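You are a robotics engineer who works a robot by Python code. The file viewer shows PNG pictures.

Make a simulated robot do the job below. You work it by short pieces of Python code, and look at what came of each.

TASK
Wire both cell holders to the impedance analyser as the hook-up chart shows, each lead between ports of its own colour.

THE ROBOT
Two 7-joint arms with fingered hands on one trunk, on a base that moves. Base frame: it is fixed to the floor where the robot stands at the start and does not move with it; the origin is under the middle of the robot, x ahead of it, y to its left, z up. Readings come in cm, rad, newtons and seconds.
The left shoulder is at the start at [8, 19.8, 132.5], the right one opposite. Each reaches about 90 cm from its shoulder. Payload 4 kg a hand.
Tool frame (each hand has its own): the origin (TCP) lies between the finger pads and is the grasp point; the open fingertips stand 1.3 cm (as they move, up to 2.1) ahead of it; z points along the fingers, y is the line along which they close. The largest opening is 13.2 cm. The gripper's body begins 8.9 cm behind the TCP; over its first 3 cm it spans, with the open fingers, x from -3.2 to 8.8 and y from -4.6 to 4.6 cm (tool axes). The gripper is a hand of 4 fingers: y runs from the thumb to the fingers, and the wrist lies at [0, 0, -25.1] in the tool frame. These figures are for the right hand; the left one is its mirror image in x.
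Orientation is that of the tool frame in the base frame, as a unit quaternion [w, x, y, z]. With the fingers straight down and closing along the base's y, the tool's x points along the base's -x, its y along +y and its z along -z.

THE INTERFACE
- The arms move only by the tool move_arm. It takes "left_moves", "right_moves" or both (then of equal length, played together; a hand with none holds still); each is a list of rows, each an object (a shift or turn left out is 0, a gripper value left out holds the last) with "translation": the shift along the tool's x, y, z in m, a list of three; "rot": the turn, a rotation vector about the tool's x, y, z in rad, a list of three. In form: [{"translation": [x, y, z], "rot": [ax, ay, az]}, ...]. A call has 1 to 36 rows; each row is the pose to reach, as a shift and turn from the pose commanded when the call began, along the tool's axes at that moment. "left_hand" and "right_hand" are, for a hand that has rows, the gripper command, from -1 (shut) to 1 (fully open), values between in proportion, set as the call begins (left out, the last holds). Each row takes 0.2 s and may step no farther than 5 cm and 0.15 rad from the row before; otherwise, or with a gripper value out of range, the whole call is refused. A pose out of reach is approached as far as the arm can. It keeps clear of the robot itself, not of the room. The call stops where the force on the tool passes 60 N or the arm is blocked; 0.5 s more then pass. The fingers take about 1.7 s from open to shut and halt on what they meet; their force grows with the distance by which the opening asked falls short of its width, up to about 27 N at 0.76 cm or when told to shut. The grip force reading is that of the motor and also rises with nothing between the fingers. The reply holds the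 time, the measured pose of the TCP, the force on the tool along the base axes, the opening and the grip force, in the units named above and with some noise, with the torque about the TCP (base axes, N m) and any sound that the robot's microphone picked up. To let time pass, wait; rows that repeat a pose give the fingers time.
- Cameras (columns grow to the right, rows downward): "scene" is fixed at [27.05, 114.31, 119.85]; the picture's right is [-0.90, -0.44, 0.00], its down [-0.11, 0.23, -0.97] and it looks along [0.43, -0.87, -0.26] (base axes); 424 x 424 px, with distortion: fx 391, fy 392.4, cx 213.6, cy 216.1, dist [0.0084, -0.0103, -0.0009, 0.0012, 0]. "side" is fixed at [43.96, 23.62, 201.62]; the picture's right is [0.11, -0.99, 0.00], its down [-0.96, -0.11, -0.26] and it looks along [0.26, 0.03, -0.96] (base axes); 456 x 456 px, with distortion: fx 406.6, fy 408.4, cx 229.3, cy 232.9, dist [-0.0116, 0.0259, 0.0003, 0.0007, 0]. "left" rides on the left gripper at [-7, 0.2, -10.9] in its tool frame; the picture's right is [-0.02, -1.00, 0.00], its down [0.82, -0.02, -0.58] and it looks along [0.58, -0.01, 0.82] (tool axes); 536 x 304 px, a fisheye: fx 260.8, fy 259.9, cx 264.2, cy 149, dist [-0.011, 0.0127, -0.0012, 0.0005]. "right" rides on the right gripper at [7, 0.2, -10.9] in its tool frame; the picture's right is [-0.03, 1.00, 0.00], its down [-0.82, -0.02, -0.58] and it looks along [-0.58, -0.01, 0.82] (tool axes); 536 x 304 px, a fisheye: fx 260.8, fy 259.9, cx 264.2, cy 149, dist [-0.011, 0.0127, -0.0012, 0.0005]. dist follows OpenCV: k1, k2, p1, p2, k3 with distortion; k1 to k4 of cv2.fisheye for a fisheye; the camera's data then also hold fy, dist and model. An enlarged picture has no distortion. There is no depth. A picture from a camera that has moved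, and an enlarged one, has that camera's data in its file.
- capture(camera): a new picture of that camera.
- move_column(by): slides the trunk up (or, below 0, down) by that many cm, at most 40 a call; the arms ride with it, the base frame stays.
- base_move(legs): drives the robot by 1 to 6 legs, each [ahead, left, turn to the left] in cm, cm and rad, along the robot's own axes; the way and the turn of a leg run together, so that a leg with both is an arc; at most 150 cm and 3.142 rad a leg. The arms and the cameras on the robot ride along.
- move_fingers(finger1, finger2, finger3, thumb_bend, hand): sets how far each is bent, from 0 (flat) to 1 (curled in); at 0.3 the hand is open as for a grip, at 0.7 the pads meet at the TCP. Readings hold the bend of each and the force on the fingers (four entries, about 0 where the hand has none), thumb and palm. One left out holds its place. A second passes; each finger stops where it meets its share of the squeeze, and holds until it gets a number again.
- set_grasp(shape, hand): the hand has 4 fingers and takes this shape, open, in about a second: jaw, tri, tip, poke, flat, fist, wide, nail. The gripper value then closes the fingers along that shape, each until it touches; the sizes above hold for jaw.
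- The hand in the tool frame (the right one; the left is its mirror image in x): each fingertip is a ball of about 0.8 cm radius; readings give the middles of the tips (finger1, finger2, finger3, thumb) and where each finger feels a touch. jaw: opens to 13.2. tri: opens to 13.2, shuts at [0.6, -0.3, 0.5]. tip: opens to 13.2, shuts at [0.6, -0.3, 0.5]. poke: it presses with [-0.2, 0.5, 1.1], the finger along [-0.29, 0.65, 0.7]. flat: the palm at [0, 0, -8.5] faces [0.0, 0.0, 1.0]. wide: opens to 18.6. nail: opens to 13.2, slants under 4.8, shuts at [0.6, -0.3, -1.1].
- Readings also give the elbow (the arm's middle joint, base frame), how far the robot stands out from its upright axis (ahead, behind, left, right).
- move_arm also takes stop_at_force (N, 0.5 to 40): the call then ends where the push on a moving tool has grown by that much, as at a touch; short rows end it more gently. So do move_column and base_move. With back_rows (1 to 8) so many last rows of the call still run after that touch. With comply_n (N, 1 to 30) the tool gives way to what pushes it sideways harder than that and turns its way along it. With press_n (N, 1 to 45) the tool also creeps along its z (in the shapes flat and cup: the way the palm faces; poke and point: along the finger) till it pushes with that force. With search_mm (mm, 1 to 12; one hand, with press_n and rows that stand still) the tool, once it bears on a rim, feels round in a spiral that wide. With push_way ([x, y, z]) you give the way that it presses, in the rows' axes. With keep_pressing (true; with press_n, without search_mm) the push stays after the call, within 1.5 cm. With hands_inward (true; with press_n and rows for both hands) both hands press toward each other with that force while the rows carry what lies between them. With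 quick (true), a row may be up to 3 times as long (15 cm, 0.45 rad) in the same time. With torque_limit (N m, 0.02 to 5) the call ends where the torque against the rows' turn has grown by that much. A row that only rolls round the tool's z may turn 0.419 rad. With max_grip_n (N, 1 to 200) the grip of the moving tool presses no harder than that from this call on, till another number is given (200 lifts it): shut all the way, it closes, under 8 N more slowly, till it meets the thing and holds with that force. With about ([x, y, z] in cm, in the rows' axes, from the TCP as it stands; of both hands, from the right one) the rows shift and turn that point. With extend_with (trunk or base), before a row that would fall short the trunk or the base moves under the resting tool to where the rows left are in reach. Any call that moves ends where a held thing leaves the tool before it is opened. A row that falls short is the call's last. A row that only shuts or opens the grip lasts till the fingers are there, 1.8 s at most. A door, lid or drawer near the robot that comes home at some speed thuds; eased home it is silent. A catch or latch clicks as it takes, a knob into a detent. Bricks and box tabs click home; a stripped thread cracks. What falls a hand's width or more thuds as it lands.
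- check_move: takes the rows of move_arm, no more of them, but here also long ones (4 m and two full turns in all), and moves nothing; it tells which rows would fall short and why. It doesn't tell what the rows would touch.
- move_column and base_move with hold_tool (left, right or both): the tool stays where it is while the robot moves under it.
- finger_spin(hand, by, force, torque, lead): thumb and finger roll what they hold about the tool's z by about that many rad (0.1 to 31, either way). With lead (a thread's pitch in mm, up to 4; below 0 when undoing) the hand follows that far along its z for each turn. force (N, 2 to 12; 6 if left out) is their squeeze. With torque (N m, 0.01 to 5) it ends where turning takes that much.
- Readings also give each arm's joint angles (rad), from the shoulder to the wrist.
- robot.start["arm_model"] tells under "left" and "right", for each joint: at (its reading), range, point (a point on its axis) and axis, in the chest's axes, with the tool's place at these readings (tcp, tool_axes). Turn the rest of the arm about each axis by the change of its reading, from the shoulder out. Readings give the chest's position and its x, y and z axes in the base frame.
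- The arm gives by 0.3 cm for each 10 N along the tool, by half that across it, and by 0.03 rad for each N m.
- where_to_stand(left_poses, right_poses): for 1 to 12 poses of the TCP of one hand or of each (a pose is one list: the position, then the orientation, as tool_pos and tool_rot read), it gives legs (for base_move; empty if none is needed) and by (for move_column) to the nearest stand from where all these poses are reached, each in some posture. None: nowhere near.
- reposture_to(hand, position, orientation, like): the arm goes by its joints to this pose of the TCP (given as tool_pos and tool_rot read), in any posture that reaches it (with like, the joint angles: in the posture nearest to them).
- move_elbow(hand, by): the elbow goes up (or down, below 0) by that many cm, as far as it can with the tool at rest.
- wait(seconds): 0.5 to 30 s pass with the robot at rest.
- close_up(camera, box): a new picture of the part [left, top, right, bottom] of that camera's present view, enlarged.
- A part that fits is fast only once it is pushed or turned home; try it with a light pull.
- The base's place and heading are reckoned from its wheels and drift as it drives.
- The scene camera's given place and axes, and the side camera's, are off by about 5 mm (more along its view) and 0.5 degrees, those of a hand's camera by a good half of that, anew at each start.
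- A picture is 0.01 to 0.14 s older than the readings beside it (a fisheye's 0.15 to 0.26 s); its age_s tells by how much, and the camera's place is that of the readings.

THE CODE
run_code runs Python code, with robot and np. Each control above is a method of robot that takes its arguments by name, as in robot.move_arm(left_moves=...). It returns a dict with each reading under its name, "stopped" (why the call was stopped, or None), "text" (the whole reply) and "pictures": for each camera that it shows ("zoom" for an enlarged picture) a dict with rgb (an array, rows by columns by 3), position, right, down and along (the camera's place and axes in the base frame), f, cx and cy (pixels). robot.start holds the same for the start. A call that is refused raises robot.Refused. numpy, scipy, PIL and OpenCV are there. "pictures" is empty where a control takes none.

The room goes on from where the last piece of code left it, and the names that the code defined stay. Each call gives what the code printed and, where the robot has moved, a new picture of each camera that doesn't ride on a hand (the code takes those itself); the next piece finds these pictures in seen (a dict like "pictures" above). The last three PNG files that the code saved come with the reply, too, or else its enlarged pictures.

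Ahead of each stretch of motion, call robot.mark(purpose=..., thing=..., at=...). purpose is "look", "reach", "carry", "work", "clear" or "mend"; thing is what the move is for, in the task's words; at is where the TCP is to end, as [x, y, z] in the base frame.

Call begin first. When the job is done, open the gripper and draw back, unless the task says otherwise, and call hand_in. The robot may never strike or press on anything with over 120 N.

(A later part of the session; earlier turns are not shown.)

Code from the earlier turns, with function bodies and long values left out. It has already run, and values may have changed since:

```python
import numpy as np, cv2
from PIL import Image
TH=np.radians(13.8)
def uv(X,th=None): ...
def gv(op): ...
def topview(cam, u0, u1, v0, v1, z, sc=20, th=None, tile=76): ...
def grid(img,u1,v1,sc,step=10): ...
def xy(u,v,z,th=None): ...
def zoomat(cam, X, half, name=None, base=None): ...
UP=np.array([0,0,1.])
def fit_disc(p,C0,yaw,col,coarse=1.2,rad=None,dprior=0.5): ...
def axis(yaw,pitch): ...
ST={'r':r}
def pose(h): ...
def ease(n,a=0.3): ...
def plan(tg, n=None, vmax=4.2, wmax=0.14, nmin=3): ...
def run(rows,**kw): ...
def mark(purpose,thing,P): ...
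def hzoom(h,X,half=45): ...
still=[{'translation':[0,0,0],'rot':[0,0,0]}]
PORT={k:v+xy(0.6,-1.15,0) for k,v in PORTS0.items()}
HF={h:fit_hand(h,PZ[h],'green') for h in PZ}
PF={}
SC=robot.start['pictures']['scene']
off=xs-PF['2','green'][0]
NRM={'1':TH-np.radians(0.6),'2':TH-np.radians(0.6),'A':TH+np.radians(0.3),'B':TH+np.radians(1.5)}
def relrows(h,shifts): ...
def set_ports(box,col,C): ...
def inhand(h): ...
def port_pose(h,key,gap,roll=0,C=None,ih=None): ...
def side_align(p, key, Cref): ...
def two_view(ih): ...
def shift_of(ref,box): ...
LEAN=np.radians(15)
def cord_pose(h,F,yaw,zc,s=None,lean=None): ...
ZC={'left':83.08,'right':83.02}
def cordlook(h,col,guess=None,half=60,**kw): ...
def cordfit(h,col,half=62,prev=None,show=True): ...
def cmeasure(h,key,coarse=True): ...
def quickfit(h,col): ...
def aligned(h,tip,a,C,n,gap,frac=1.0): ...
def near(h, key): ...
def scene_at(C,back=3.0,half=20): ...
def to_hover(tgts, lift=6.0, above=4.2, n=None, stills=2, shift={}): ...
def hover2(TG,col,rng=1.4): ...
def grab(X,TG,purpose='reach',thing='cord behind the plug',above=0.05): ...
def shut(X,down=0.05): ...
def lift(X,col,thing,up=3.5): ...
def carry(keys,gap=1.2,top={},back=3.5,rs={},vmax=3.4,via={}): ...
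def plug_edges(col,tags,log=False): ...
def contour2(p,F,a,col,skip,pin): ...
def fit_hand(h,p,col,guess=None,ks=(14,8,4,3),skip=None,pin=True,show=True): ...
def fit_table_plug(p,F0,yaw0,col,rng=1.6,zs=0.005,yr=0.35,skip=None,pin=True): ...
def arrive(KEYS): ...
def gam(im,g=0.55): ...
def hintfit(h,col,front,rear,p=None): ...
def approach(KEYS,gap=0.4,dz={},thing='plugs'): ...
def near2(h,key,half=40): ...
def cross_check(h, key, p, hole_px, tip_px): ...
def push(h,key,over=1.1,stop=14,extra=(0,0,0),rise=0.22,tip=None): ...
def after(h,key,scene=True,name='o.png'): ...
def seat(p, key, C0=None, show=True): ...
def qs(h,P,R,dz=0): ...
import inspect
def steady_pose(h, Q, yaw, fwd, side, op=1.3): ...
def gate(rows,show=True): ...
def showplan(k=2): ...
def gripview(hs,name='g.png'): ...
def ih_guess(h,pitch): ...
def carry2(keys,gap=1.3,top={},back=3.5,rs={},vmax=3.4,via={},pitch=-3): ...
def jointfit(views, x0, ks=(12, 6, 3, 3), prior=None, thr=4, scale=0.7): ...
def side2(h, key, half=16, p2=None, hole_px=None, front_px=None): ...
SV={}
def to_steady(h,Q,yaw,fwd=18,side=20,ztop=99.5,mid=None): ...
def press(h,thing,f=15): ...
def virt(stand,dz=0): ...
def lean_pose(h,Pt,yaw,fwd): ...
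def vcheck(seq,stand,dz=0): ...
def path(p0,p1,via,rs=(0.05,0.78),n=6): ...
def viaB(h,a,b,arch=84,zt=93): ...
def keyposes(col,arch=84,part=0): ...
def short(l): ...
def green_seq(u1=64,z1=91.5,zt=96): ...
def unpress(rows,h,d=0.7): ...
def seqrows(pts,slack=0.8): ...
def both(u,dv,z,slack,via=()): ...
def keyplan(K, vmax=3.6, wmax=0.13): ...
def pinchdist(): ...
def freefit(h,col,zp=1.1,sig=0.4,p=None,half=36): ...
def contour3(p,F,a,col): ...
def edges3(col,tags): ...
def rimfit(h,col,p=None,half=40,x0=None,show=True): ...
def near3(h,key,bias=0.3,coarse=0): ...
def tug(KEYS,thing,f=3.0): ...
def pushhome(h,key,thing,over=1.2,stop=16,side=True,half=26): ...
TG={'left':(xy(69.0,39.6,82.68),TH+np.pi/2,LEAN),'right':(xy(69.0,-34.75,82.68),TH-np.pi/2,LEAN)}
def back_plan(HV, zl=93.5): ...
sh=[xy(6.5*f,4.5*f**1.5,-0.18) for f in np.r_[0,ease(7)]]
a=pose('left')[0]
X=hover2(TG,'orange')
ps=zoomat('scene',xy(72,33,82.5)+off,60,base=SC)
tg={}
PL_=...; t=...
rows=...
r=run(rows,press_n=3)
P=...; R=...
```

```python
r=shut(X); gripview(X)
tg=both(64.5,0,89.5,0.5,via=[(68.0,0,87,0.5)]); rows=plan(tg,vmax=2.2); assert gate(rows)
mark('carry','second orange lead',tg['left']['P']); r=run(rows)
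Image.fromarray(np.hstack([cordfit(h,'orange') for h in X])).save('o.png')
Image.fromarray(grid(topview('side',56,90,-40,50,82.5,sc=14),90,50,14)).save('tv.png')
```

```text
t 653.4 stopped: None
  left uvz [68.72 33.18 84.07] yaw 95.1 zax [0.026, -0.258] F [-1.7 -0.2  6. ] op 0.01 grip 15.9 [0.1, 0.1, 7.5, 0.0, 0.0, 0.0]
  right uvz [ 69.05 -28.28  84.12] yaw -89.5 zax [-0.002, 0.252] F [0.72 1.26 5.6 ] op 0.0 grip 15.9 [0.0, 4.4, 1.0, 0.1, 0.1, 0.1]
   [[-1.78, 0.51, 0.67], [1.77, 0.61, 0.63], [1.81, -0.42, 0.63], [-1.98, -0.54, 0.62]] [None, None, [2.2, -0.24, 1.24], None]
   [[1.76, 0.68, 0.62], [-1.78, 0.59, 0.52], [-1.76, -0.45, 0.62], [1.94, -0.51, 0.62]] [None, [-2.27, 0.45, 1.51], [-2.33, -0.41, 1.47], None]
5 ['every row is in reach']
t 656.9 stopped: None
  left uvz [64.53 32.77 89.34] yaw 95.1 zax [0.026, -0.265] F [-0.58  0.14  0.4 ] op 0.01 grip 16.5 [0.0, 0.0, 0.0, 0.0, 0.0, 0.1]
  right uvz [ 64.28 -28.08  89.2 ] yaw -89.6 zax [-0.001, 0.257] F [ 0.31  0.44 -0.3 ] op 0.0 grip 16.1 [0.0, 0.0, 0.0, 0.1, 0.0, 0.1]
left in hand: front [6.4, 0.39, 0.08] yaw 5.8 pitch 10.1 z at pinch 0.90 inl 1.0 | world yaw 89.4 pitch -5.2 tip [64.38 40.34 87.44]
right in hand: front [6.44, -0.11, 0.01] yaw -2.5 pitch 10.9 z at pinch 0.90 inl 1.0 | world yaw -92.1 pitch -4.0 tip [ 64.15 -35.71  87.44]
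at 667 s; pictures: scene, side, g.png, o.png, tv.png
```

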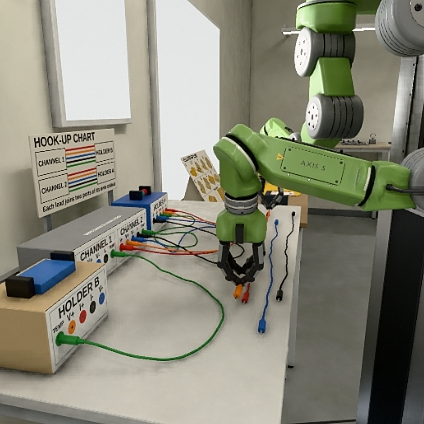

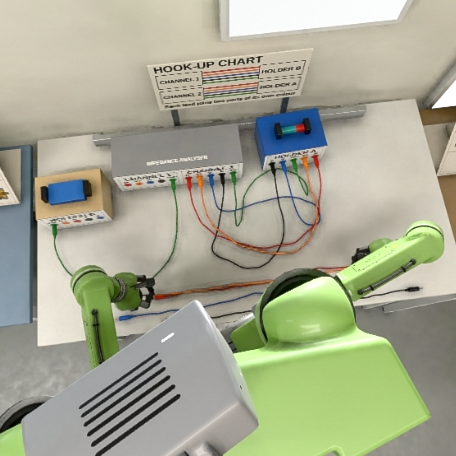

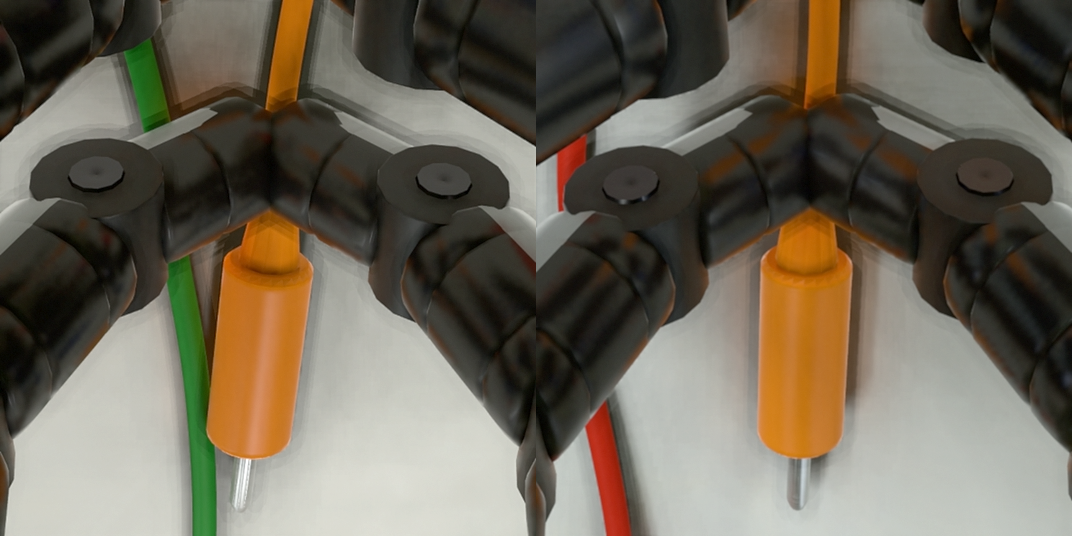

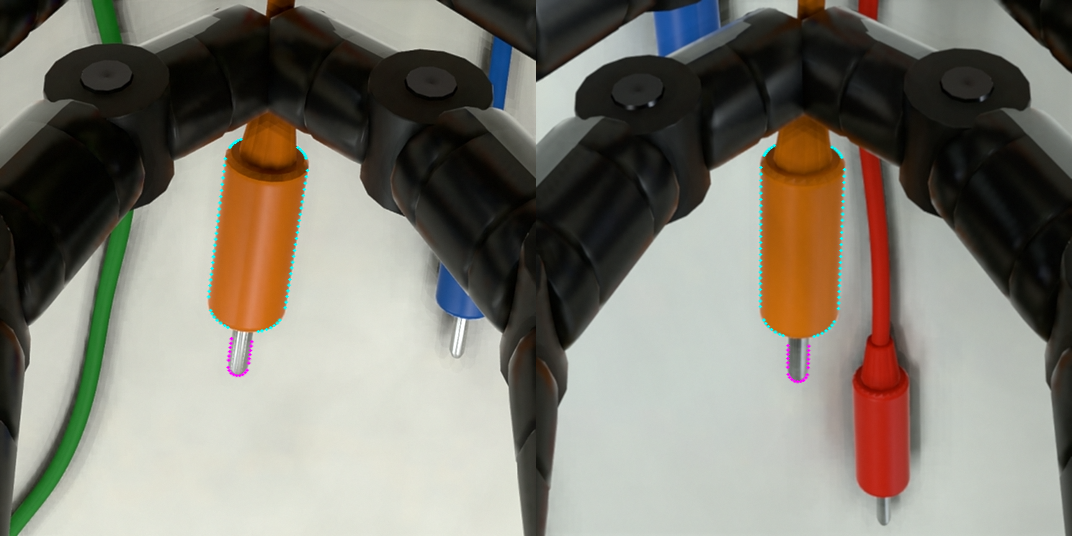

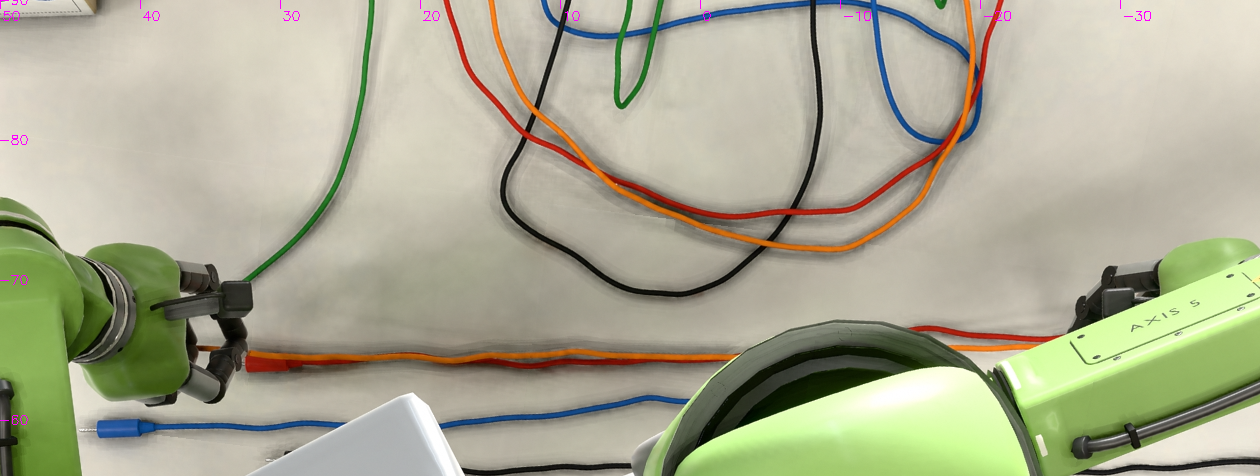

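```python
set_ports('B','green',xy(88.43,58.0,86.82)); set_ports('1','green',xy(97.98,22.15,86.82))
def carryB(col,thing,pitch=3,go=True):
    KEYS={'left':('B',col),'right':('1',col)}
    E={h:port_pose(h,k,1.5,ih=ih_guess(h,np.radians(pitch))) for h,k in KEYS.items()}
    aL,aR=uv(pose('left')[0]),uv(pose('right')[0]); eL,eR=uv(E['left'][0]),uv(E['right'][0])
    r1=xy(max(aR[0]+11,75.5),aR[1]+9.5,94); l1=xy(max(aL[0]+6,68),aL[1]+min(7,(eL[1]-aL[1])*0.3),93.5)
    K={'left':([(l1,0.1),(xy(74.5,min(eL[1]-1.5,aL[1]*0.2+eL[1]*0.8),96),0.38),(xy(76.5,eL[1]-0.5,95),0.72),(xy(eL[0]-1.2,eL[1],92),1),(E['left'][0],1)],E['left'][1]),
       'right':([(r1,0.1),(xy(85,-4,95),0.38),(xy(86.5,(eR[1]-4)/2+3,94.5),0.72),(xy(eR[0]-1.2,eR[1]-0.9,92.3),1),(E['right'][0],1)],E['right'][1])}
    rows=keyplan(K,vmax=3.8); ok=gate(rows) and ST['good'] and pinchdist().max()<65.0; showplan(4); print(ST['good'],pinchdist()[::3])
    if go:
        assert ok; mark('carry',thing,E['left'][0]); run(rows)
    return KEYS,rows,ok
def arrive3(KEYS):
    ims=[]
    for h,key in KEYS.items():
        cordfit(h,key[1],prev=HF[h]['x'],show=False) if 'show' in inspect.signature(cordfit).parameters else cordfit(h,key[1],prev=HF[h]['x'])
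        p2=hzoom(h,PORT[key],50); PF[key]=fit_disc(p2,PORT[key],NRM[key[0]],key[1],coarse=0.8,dprior=0.2); C=PF[key]
        ims.append(near3(h,key)); 
        if PF[key][1]['inl']<C[1]['inl']: PF[key]=C; print('   port',uv(C[0]),C[1]['inl'],'hole-tip',uv(C[0]-HF[h]['tip']))
    Image.fromarray(np.hstack(ims)).save('o.png')
KEYS,rows,ok=carryB('orange','second orange lead'); arrive3(KEYS)
Image.fromarray(grid(topview('side',52,104,0,66,82.5,sc=14),104,66,14)).save('tv.png')
```

```text
28 ['every row is in reach']
left [[64.7, 32.9, 89.5], [67.1, 34.8, 91.1], [71.3, 41.1, 94.1], [74.5, 49.9, 96.0], [76.0, 53.0, 95.5], [77.1, 54.0, 94.0], [78.6, 54.2, 90.0]]
right [[64.6, -27.9, 89.4], [68.7, -25.0, 91.5], [77.5, -16.2, 94.3], [85.0, -3.9, 95.0], [86.3, 10.4, 94.8], [87.0, 25.8, 93.8], [88.1, 32.1, 90.2]]
True [63.7 63.2 61.7 60.4 57.4 49.  38.8 27.1 24.1 24. ]
t 675.7 stopped: None
  left uvz [79.29 54.18 87.95] yaw 6.0 zax [-0.054, -0.0] F [-0.39  0.1   0.6 ] op 0.01 grip 16.4 [0.0, 0.0, 0.0, 0.0, 0.0, 0.0]
  right uvz [88.71 32.35 88.1 ] yaw 1.3 zax [-0.054, 0.004] F [-0.83  0.41  0.  ] op 0.0 grip 16.3 [0.1, 0.0, 0.0, 0.1, 0.0, 0.1]
left front [6.28, 0.41, 0.13] zp 0.71 inl 0.99 0.94 | yaw -1.7 pitch 4.3 port [88.67 54.62 86.75] hole-tip [ 1.48  0.18 -0.63]
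right front [6.32, -0.9, 1.29] zp 1.00 inl 0.88 0.57 | yaw -9.0 pitch -6.7 port [97.9  32.32 86.94] hole-tip [1.34 0.96 0.85]
   port [97.94 32.32 86.9 ] 1.0 hole-tip [1.38 0.96 0.81]
at 689 s; pictures: scene, side, o.png, tv.png
```

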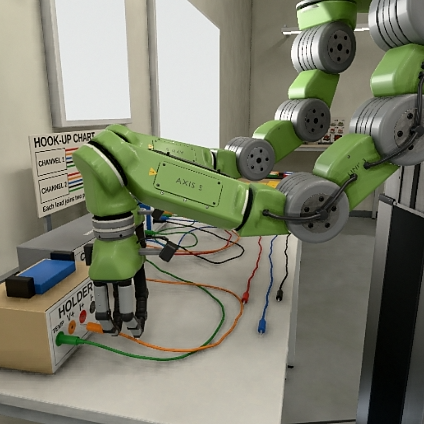

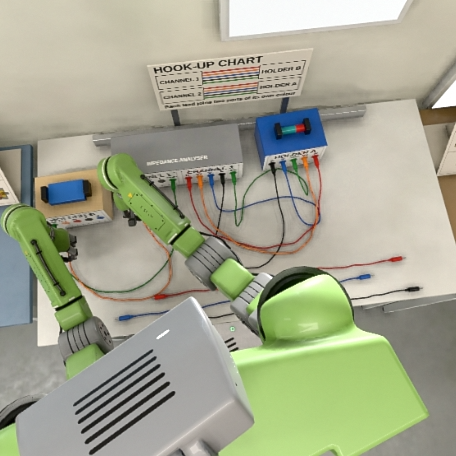

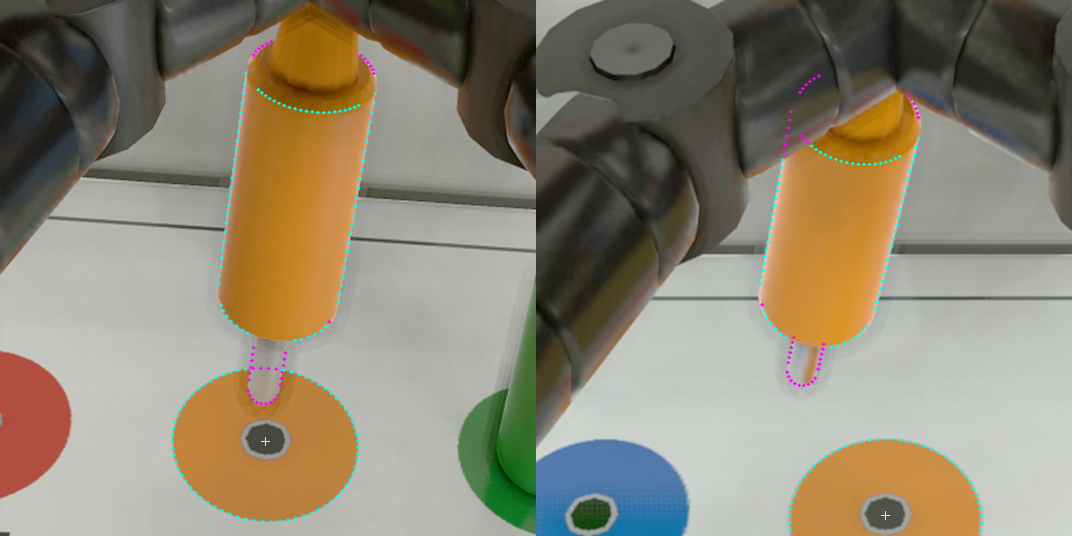

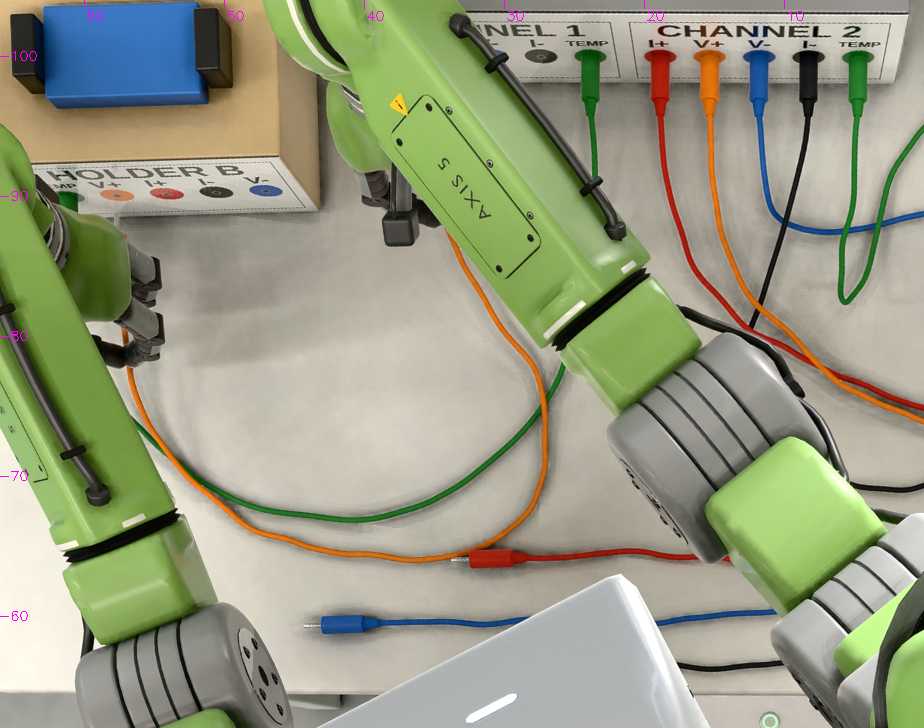

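```python
r=approach(KEYS,0.45,thing='second orange lead')
im=[near3(h,k) for h,k in KEYS.items()]+[side2('left',KEYS['left'],half=26)]; Image.fromarray(np.hstack(im)).save('o.png')
```

```text
t 690.5 stopped: None
  left uvz [80.26 54.13 87.99] yaw 7.5 zax [-0.134, -0.007] F [-0.68 -0.25 -0.2 ] op 0.01 grip 15.9 [0.1, 0.0, 0.0, 0.0, 0.0, 0.1]
  right uvz [89.24 32.03 87.87] yaw 10.3 zax [0.07, 0.004] F [ 0.22  0.05 -0.1 ] op 0.0 grip 15.6 [0.0, 0.0, 0.0, 0.0, 0.0, 0.0]
left front [6.28, 0.43, 0.16] zp 0.71 inl 0.99 0.99 | yaw -0.4 pitch -0.7 port [88.6  54.64 86.8 ] hole-tip [0.53 0.08 0.05]
right front [6.36, -0.94, 1.4] zp 1.05 inl 0.81 0.88 | yaw -0.6 pitch -0.3 port [97.81 32.28 86.91] hole-tip [0.41 0.06 0.17]
left side view: inl 0.65 1.0 | pitch 1.8 hole-tip [0.46 0.08 0.03] anchor [-0.2  -0.14  0.01]
at 693 s; pictures: scene, side, o.png
```

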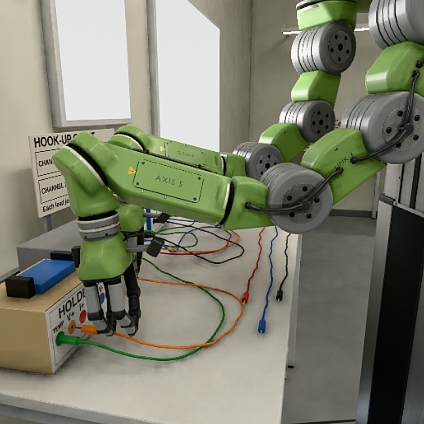

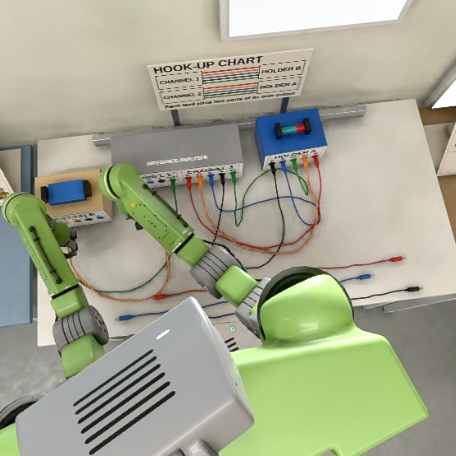

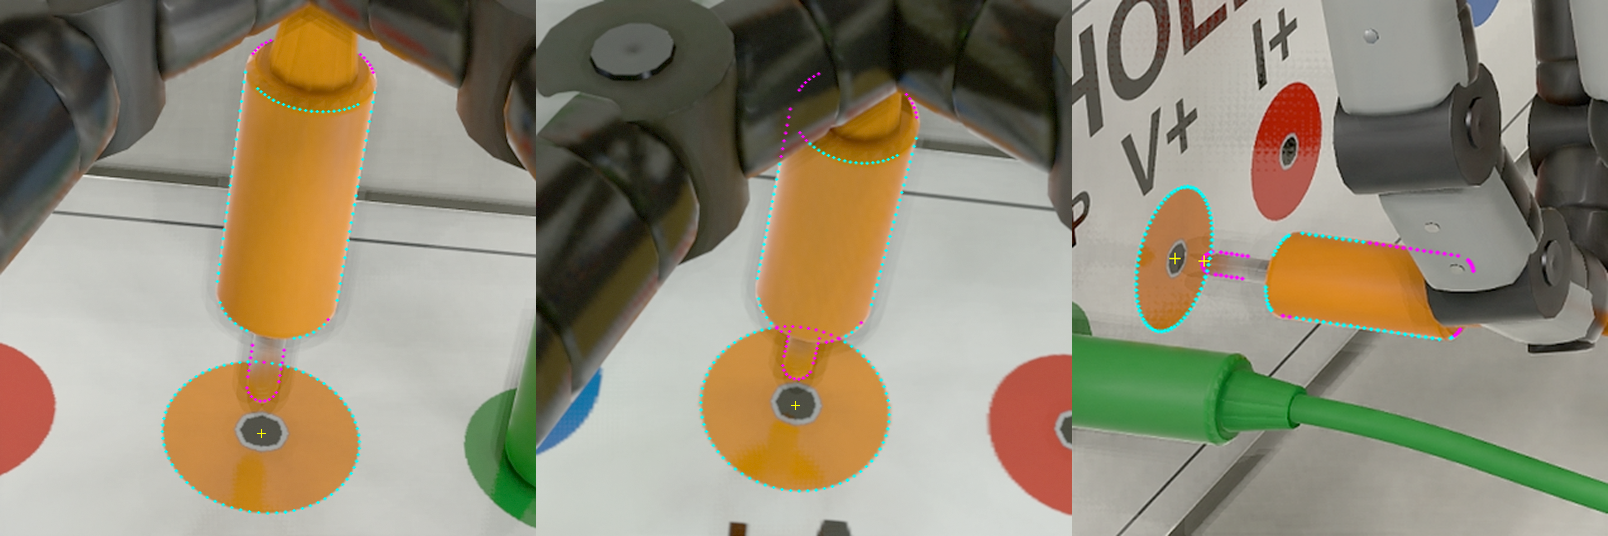

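```python
key=KEYS['right']; C0=PF[key][0].copy(); r=pushhome('right',key,'second orange lead',over=1.3,stop=17,side=False)
pl=hzoom('left',C0-axis(TH,0)*2,24); Image.fromarray(gam(pl['rgb'],0.7)).save('s.png')
```

```text
t 698.6 stopped: stopped in row 20 (right hand): the force on the tool changed by as much as was asked; the commanded pose now lies on the row's line, as far along as the tool got
  right uvz [91.54 32.08 87.94] yaw 10.2 zax [0.046, 0.001] F [-5.82 -0.63 -0.1 ] op 0.0 grip 16.1 [0.1, 0.0, 0.0, 0.0, 0.0, 0.1]
  >> heard: snap
  >> stopped in row 20 (right hand): the force on the tool changed by as much as was asked; the commanded pose now lies on the row's line, as far along as the tool got
   moved [2.31 0.05 0.07] of 3.12 rows 21
at 701 s; pictures: scene, side, o.png, s.png
```

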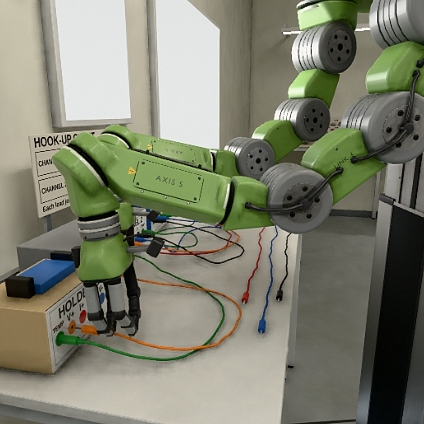

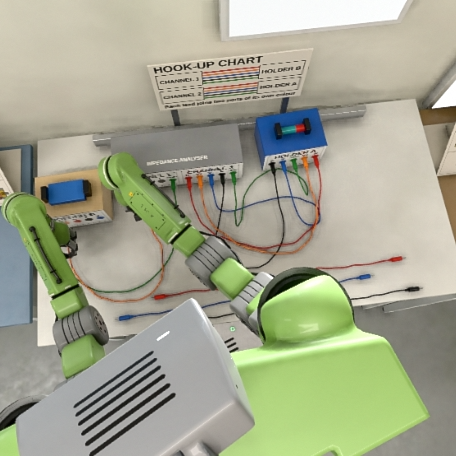

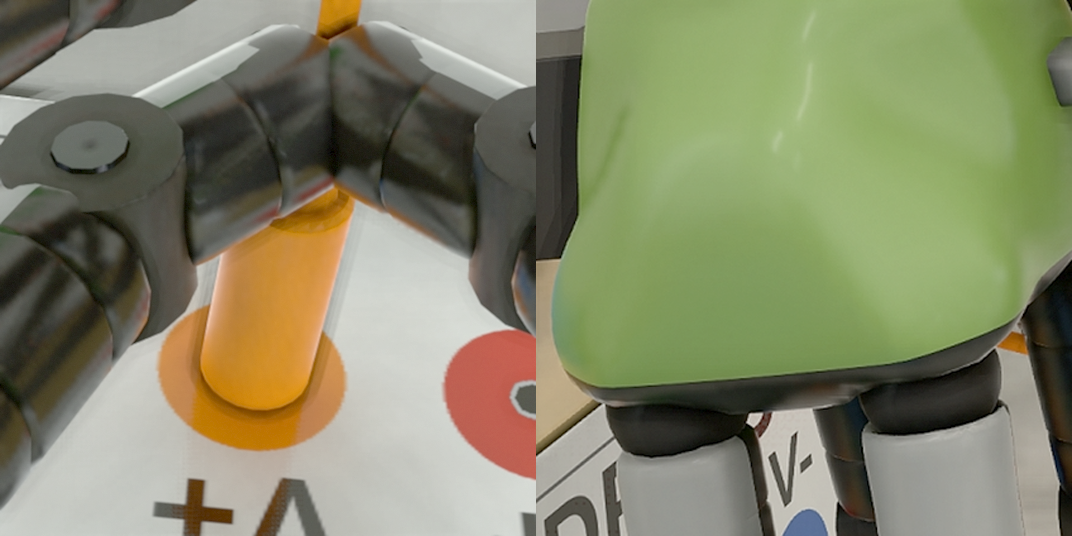

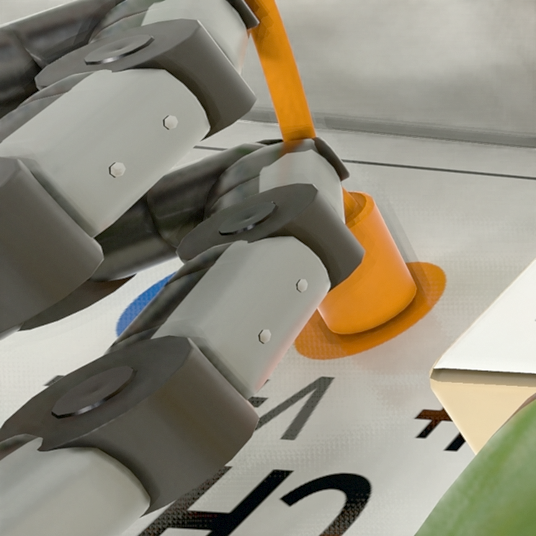

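```python
r=tug({'right':KEYS['right']},'second orange lead',f=2.5)
pl=hzoom('left',C0-axis(TH,0)*2,24); Image.fromarray(gam(pl['rgb'],0.7)).save('s.png')
rows,tg,ok=to_steady('right',xy(90.6,44.3,93.0),NRM['B'],12,27,ztop=98.5,mid=xy(89.5,38,98)); showplan()
# would the left hand's push still be clear of it?
t2={**{k:v+[v[-1]]*2 for k,v in rows.items()},'left_moves':still*len(rows['right_moves'])+relrows('left',[axis(TH,0)*1.5,axis(TH,0)*3])['left_moves']}; gate(t2)
```

```text
t 702.5 stopped: None
  right uvz [91.27 32.11 88.04] yaw 10.2 zax [0.056, 0.002] F [ 4.44  0.45 -0.3 ] op 0.0 grip 15.3 [0.0, 0.0, 0.1, 0.0, 0.1, 0.0]
   pull right [ 4.04 -0.62 -0.07] moved [-0.27  0.03  0.1 ]
11 ['every row is in reach']
[88.7  45.49 94.61] [ 0.2   0.45 -0.87]
right [[91.2, 32.1, 88.7], [90.7, 32.8, 94.2], [89.6, 38.1, 97.9], [88.8, 44.7, 98.3], [88.7, 45.5, 95.6]]
13 ['every row is in reach']
at 704 s; pictures: scene, side, s.png
```

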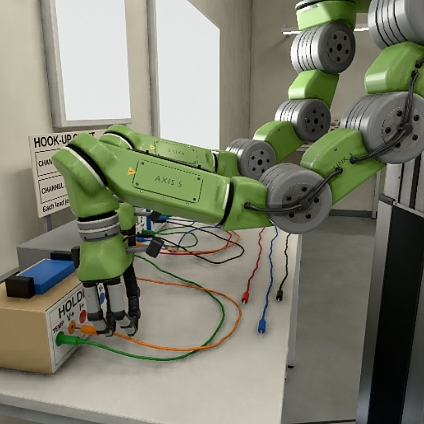

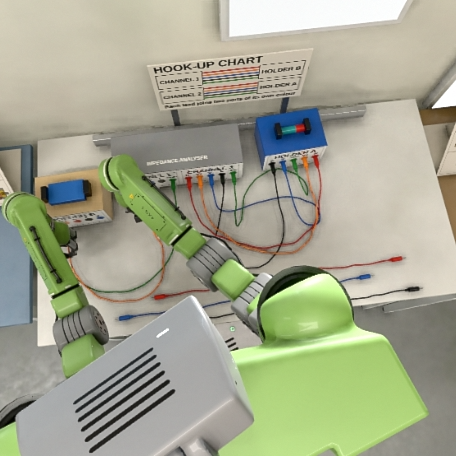

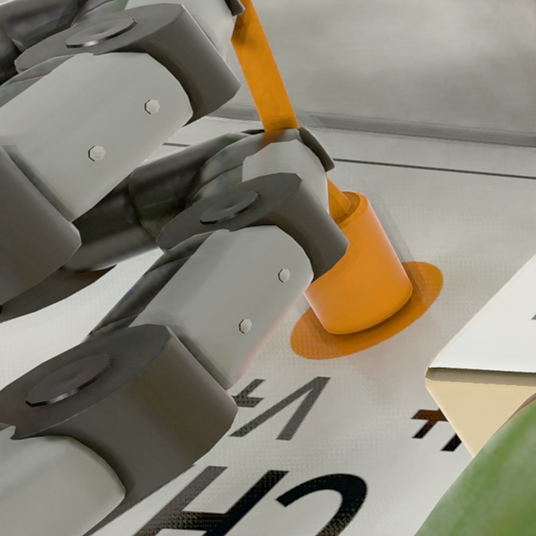

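```python
assert ok
mark('reach','Holder B',tg['right']['P']); r=run(rows,right_hand=gv(1.3))
P,R=pose('right'); print([uv(P+R@np.array(t_)) for t_ in r['right_fingertips']])
r=press('right','Holder B',15); key=KEYS['left']
im=[near3('left',key),side2('left',key,half=26)]; Image.fromarray(np.hstack(im)).save('o.png')
Image.fromarray(grid(topview('side',76,104,34,66,93.0,sc=20),104,66,20)).save('tv.png')
```

```text
t 708.3 stopped: None
  right uvz [88.41 45.55 95.6 ] yaw -3.8 zax [0.188, 0.448] F [ 0.39 -0.1  -0.4 ] op 1.36 grip 0.2 [0.0, 0.0, 0.0, 0.1, 0.0, 0.0]
[array([86.73, 47.23, 95.53]), array([90.24, 46.92, 96.01]), array([90.28, 44.41, 94.81]), array([86.78, 44.68, 94.27])]
t 710.0 stopped: None
  right uvz [88.59 45.45 93.8 ] yaw -4.1 zax [0.204, 0.451] F [-0.94 -2.55 12.5 ] op 1.37 grip 0.0 [0.0, 0.0, 12.2, 0.1, 0.0, 0.0]
[None, None, [-1.31, -1.16, 0.83], None]
left front [6.29, 0.42, 0.17] zp 0.73 inl 0.99 0.96 | yaw -0.3 pitch -0.5 port [88.61 54.68 86.76] hole-tip [0.54 0.15 0.06]
left side view: inl 0.62 0.97 | pitch 1.9 hole-tip [0.49 0.15 0.05] anchor [-0.18 -0.11 -0.03]
at 717 s; pictures: scene, side, o.png, tv.png
```

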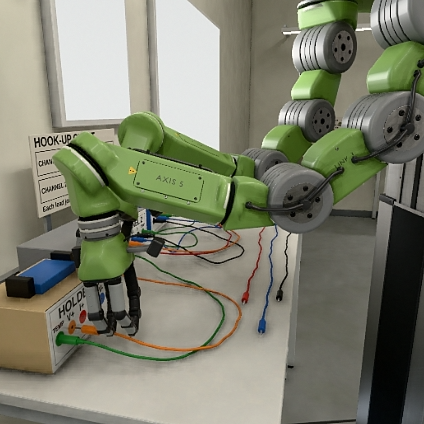

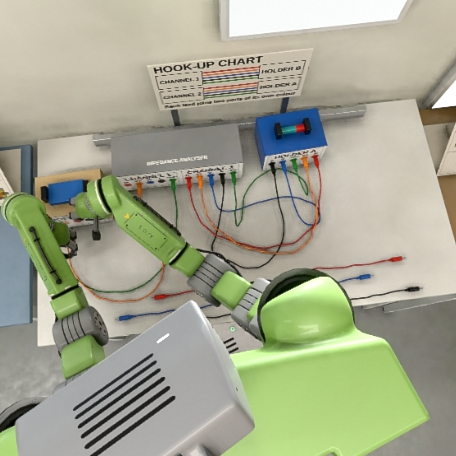

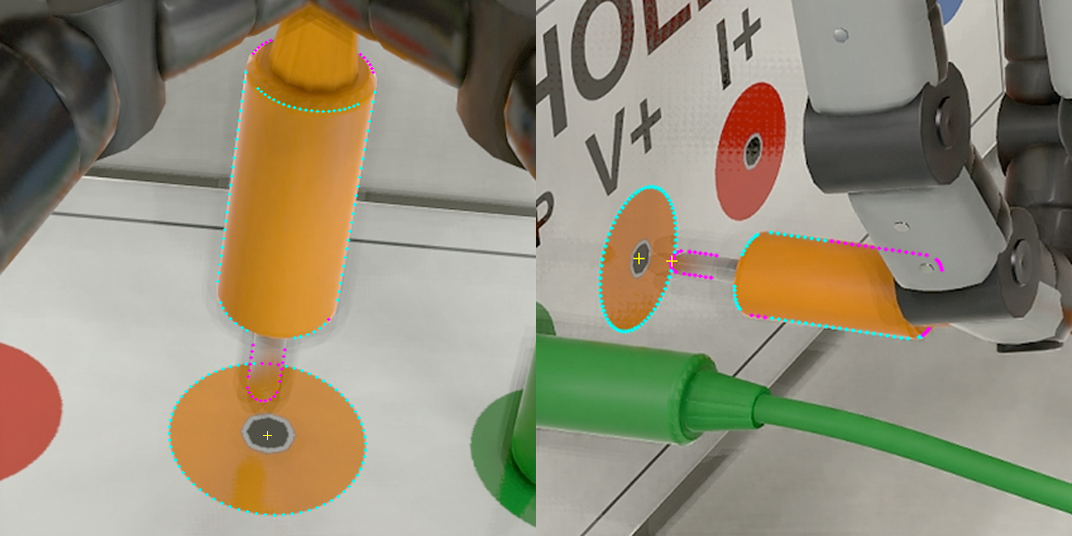

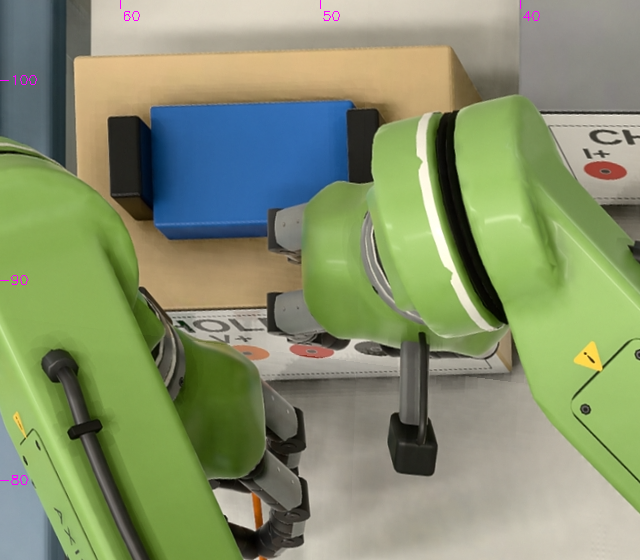

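```python
r=pushhome('left',key,'second orange lead',over=1.1,stop=16)
```

```text
t 722.1 stopped: stopped in row 17 (left hand): the force on the tool changed by as much as was asked; the commanded pose now lies on the row's line, as far along as the tool got
  left uvz [81.89 54.35 88.08] yaw 7.4 zax [-0.14, -0.006] F [-5.84 -1.96  1.3 ] op 0.01 grip 16.1 [0.0, 0.1, 0.0, 0.0, 0.1, 0.0]
  >> stopped in row 17 (left hand): the force on the tool changed by as much as was asked; the commanded pose now lies on the row's line, as far along as the tool got
   moved [1.64 0.26 0.14] of 3.02 rows 21
at 723 s; pictures: scene, side, o.png
```

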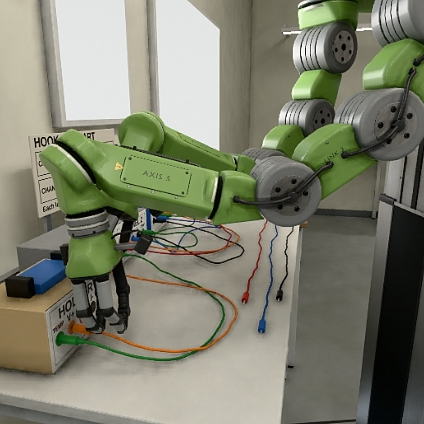

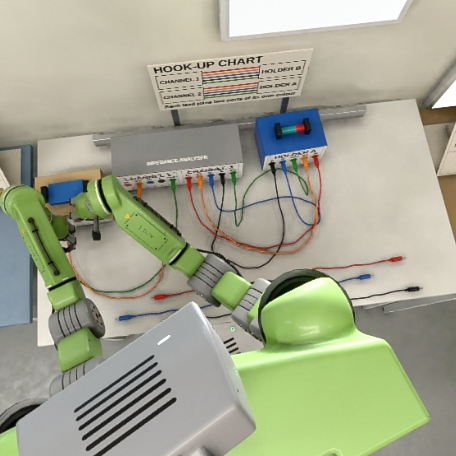

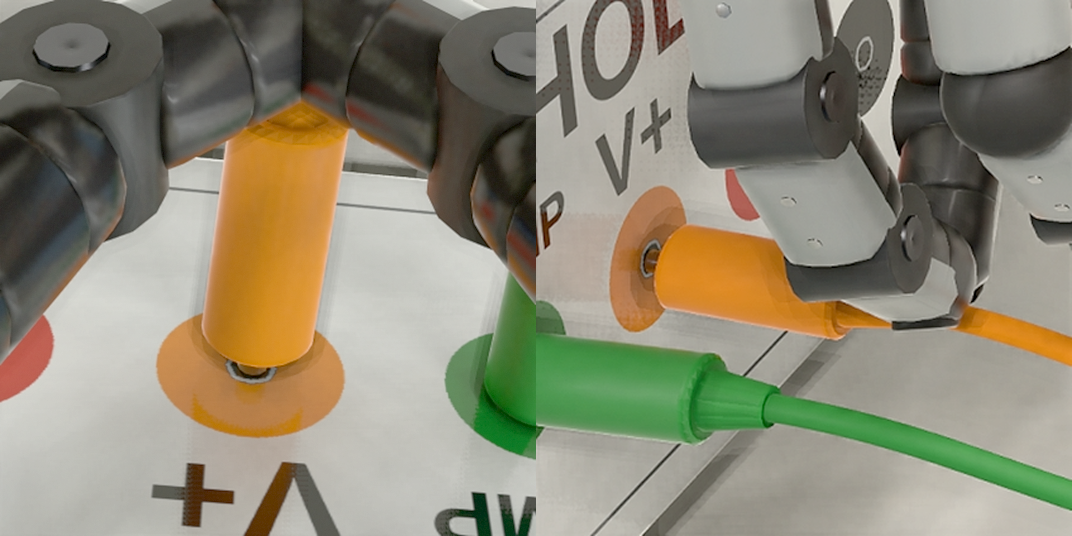

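```python
HF['left']['x']=HF['left']['x']+[-0.3,0,0.15,0,0]
im=[near3('left',key),side2('left',key,half=26)]; Image.fromarray(np.hstack(im)).save('o.png'); print(uv(PF[key][0]-HF['left']['F']),uv(PF[key][0]-SV['left']['F']))
```

```text
left front [6.05, 0.49, 0.48] zp 1.24 inl 0.92 0.79 | yaw -0.8 pitch 2.1 port [88.51 54.64 86.57] hole-tip [-0.91 -0.02 -0.  ]
left side view: inl 0.66 0.81 | pitch 4.3 hole-tip [-0.92 -0.02 -0.05] anchor [-0.32 -0.1  -0.19]
[ 0.5  -0.    0.05] [ 0.48 -0.01  0.05]
at 726 s; pictures: o.png
```

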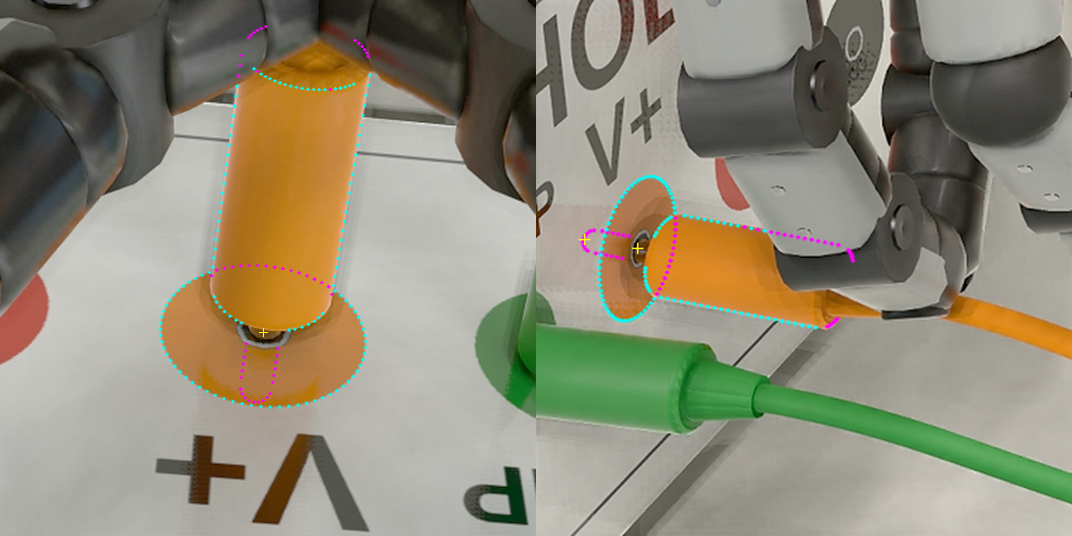

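```python
def pushon(h,key,lat,d=1.35,stop=12):
    P0=pose(h)[0]; n=axis(NRM[key[0]],0); C0=PF[key][0]
    sh=[lat*0.55-n*0.05,lat]+[lat+n*s for s in np.arange(0.15,d+0.01,0.15)]+[lat+n*d]
    r=run(relrows(h,sh),stop_at_force=stop); print(uv(pose(h)[0]-P0))
    p=hzoom(h,C0-n*1.8,44); Image.fromarray(np.hstack([gam(p['rgb'],0.6),gam(scene_at(C0,2.6,26),0.7)])).save('o.png'); return r
r=pushon('left',key,xy(0,-0.15,0.42))
```

```text
t 730.9 stopped: stopped in row 10 (left hand): the force on the tool changed by as much as was asked; the commanded pose now lies on the row's line, as far along as the tool got
  left uvz [82.31 54.15 88.57] yaw 7.4 zax [-0.146, -0.004] F [-5.22  0.56 -0.4 ] op 0.01 grip 16.3 [0.0, 0.1, 0.1, 0.0, 0.1, 0.0]
  >> heard: snap
  >> stopped in row 10 (left hand): the force on the tool changed by as much as was asked; the commanded pose now lies on the row's line, as far along as the tool got
[ 0.43 -0.2   0.49]
at 732 s; pictures: scene, side, o.png
```

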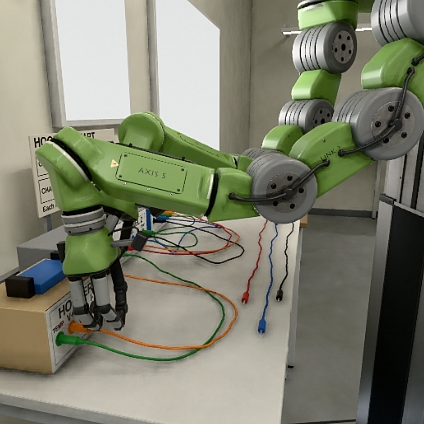

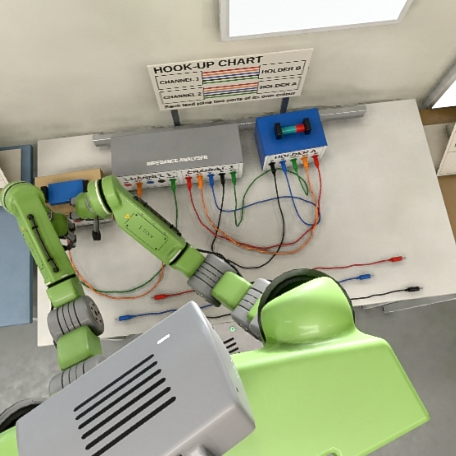

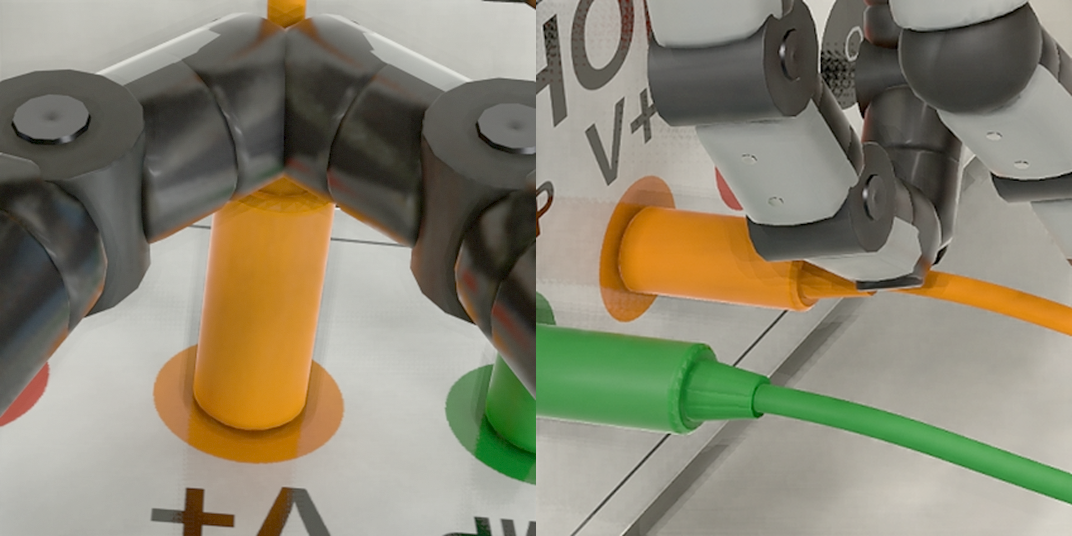

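```python
r=tug({'left':KEYS['left']},'second orange lead',f=3.5)
Image.fromarray(gam(scene_at(PF[key][0],2.6,26),0.7)).save('s.png')
TG={'left':(xy(63.7,31.1,82.68),TH+np.pi/2,LEAN),'right':(xy(66.0,-42.75,82.68),TH-np.pi/2,LEAN)}
HV={h:cord_pose(h,F,yw_,ZC[h]+4.2,lean=ln) for h,(F,yw_,ln) in TG.items()}
rows=back_plan(HV); unpress(rows,'right',0.4); ok=gate(rows); showplan(3); print(ST['good'])
Image.fromarray(grid(topview('side',52,82,-52,52,82.5,sc=14),82,52,14)).save('tv.png')
```

```text
t 734.9 stopped: None
  left uvz [81.87 54.02 88.54] yaw 7.3 zax [-0.132, -0.006] F [ 0.14  0.17 -0.5 ] op 0.01 grip 15.5 [0.1, 0.0, 0.1, 0.0, 0.0, 0.0]
   pull left [-0.07 -0.04  0.21] moved [-0.44 -0.13 -0.03]
33 ['every row is in reach']
left [[81.8, 54.0, 89.0], [81.5, 54.0, 91.6], [80.9, 53.1, 92.9], [79.7, 50.5, 93.5], [77.3, 46.7, 93.4], [74.4, 42.0, 93.1], [71.9, 38.1, 92.7], [69.6, 34.4, 92.0], [66.8, 30.0, 90.9], [64.5, 26.3, 89.0], [63.7, 25.0, 88.2]]
right [[88.4, 45.6, 94.9], [88.0, 44.5, 97.1], [87.5, 37.8, 97.0], [87.0, 24.7, 96.5], [86.4, 12.7, 95.3], [85.1, 0.9, 93.8], [81.7, -10.5, 92.8], [76.5, -21.5, 92.0], [71.2, -30.6, 90.7], [67.3, -35.3, 88.8], [66.0, -36.6, 88.2]]
True
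at 744 s; pictures: scene, side, s.png, tv.png
```

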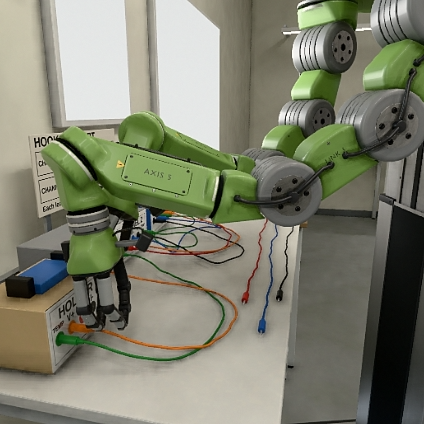

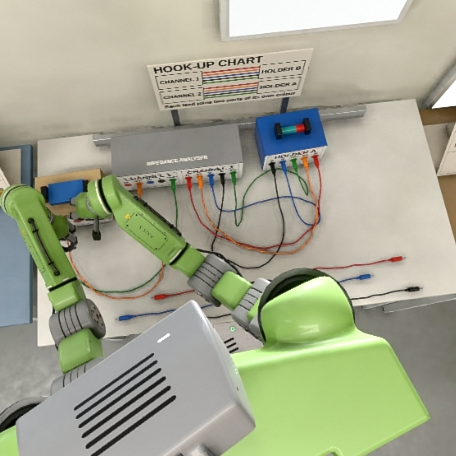

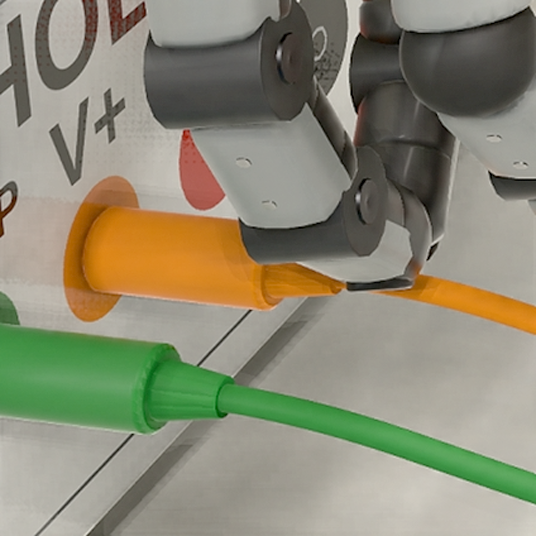

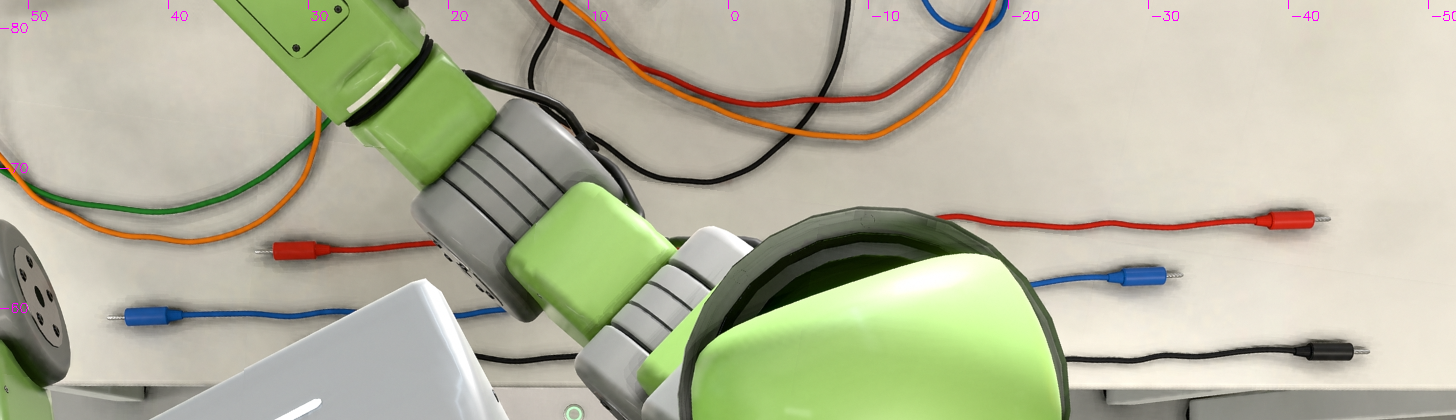

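```python
assert ok
mark('reach','second red lead',HV['left'][0]); r=run(rows,left_hand=gv(1.3),right_hand=gv(1.3))
X=hover2(TG,'red')
Image.fromarray(np.hstack([gam(scene_at(PORT['B','orange'],2.6,34),0.7),gam(scene_at(PORT['1','blue'],2.6,26),0.7)])).save('s.png')
```

```text
t 752.5 stopped: None
  left uvz [63.94 24.91 88.32] yaw 90.3 zax [0.002, -0.256] F [-0.05  0.63  0.  ] op 1.3 grip 0.1 [0.0, 0.0, 0.1, 0.2, 0.0, 0.1]
  right uvz [ 65.64 -36.87  88.43] yaw -90.2 zax [-0.013, 0.254] F [ 0.17 -0.14 -0.2 ] op 1.34 grip 0.0 [0.0, 0.1, 0.1, 0.0, 0.0, 0.0]
left plug front [64.   31.22 82.71] yaw 91.7 inl 0.97
right plug front [ 65.93 -42.63  82.71] yaw -88.3 inl 0.86
at 753 s; pictures: scene, side, o.png, s.png
```

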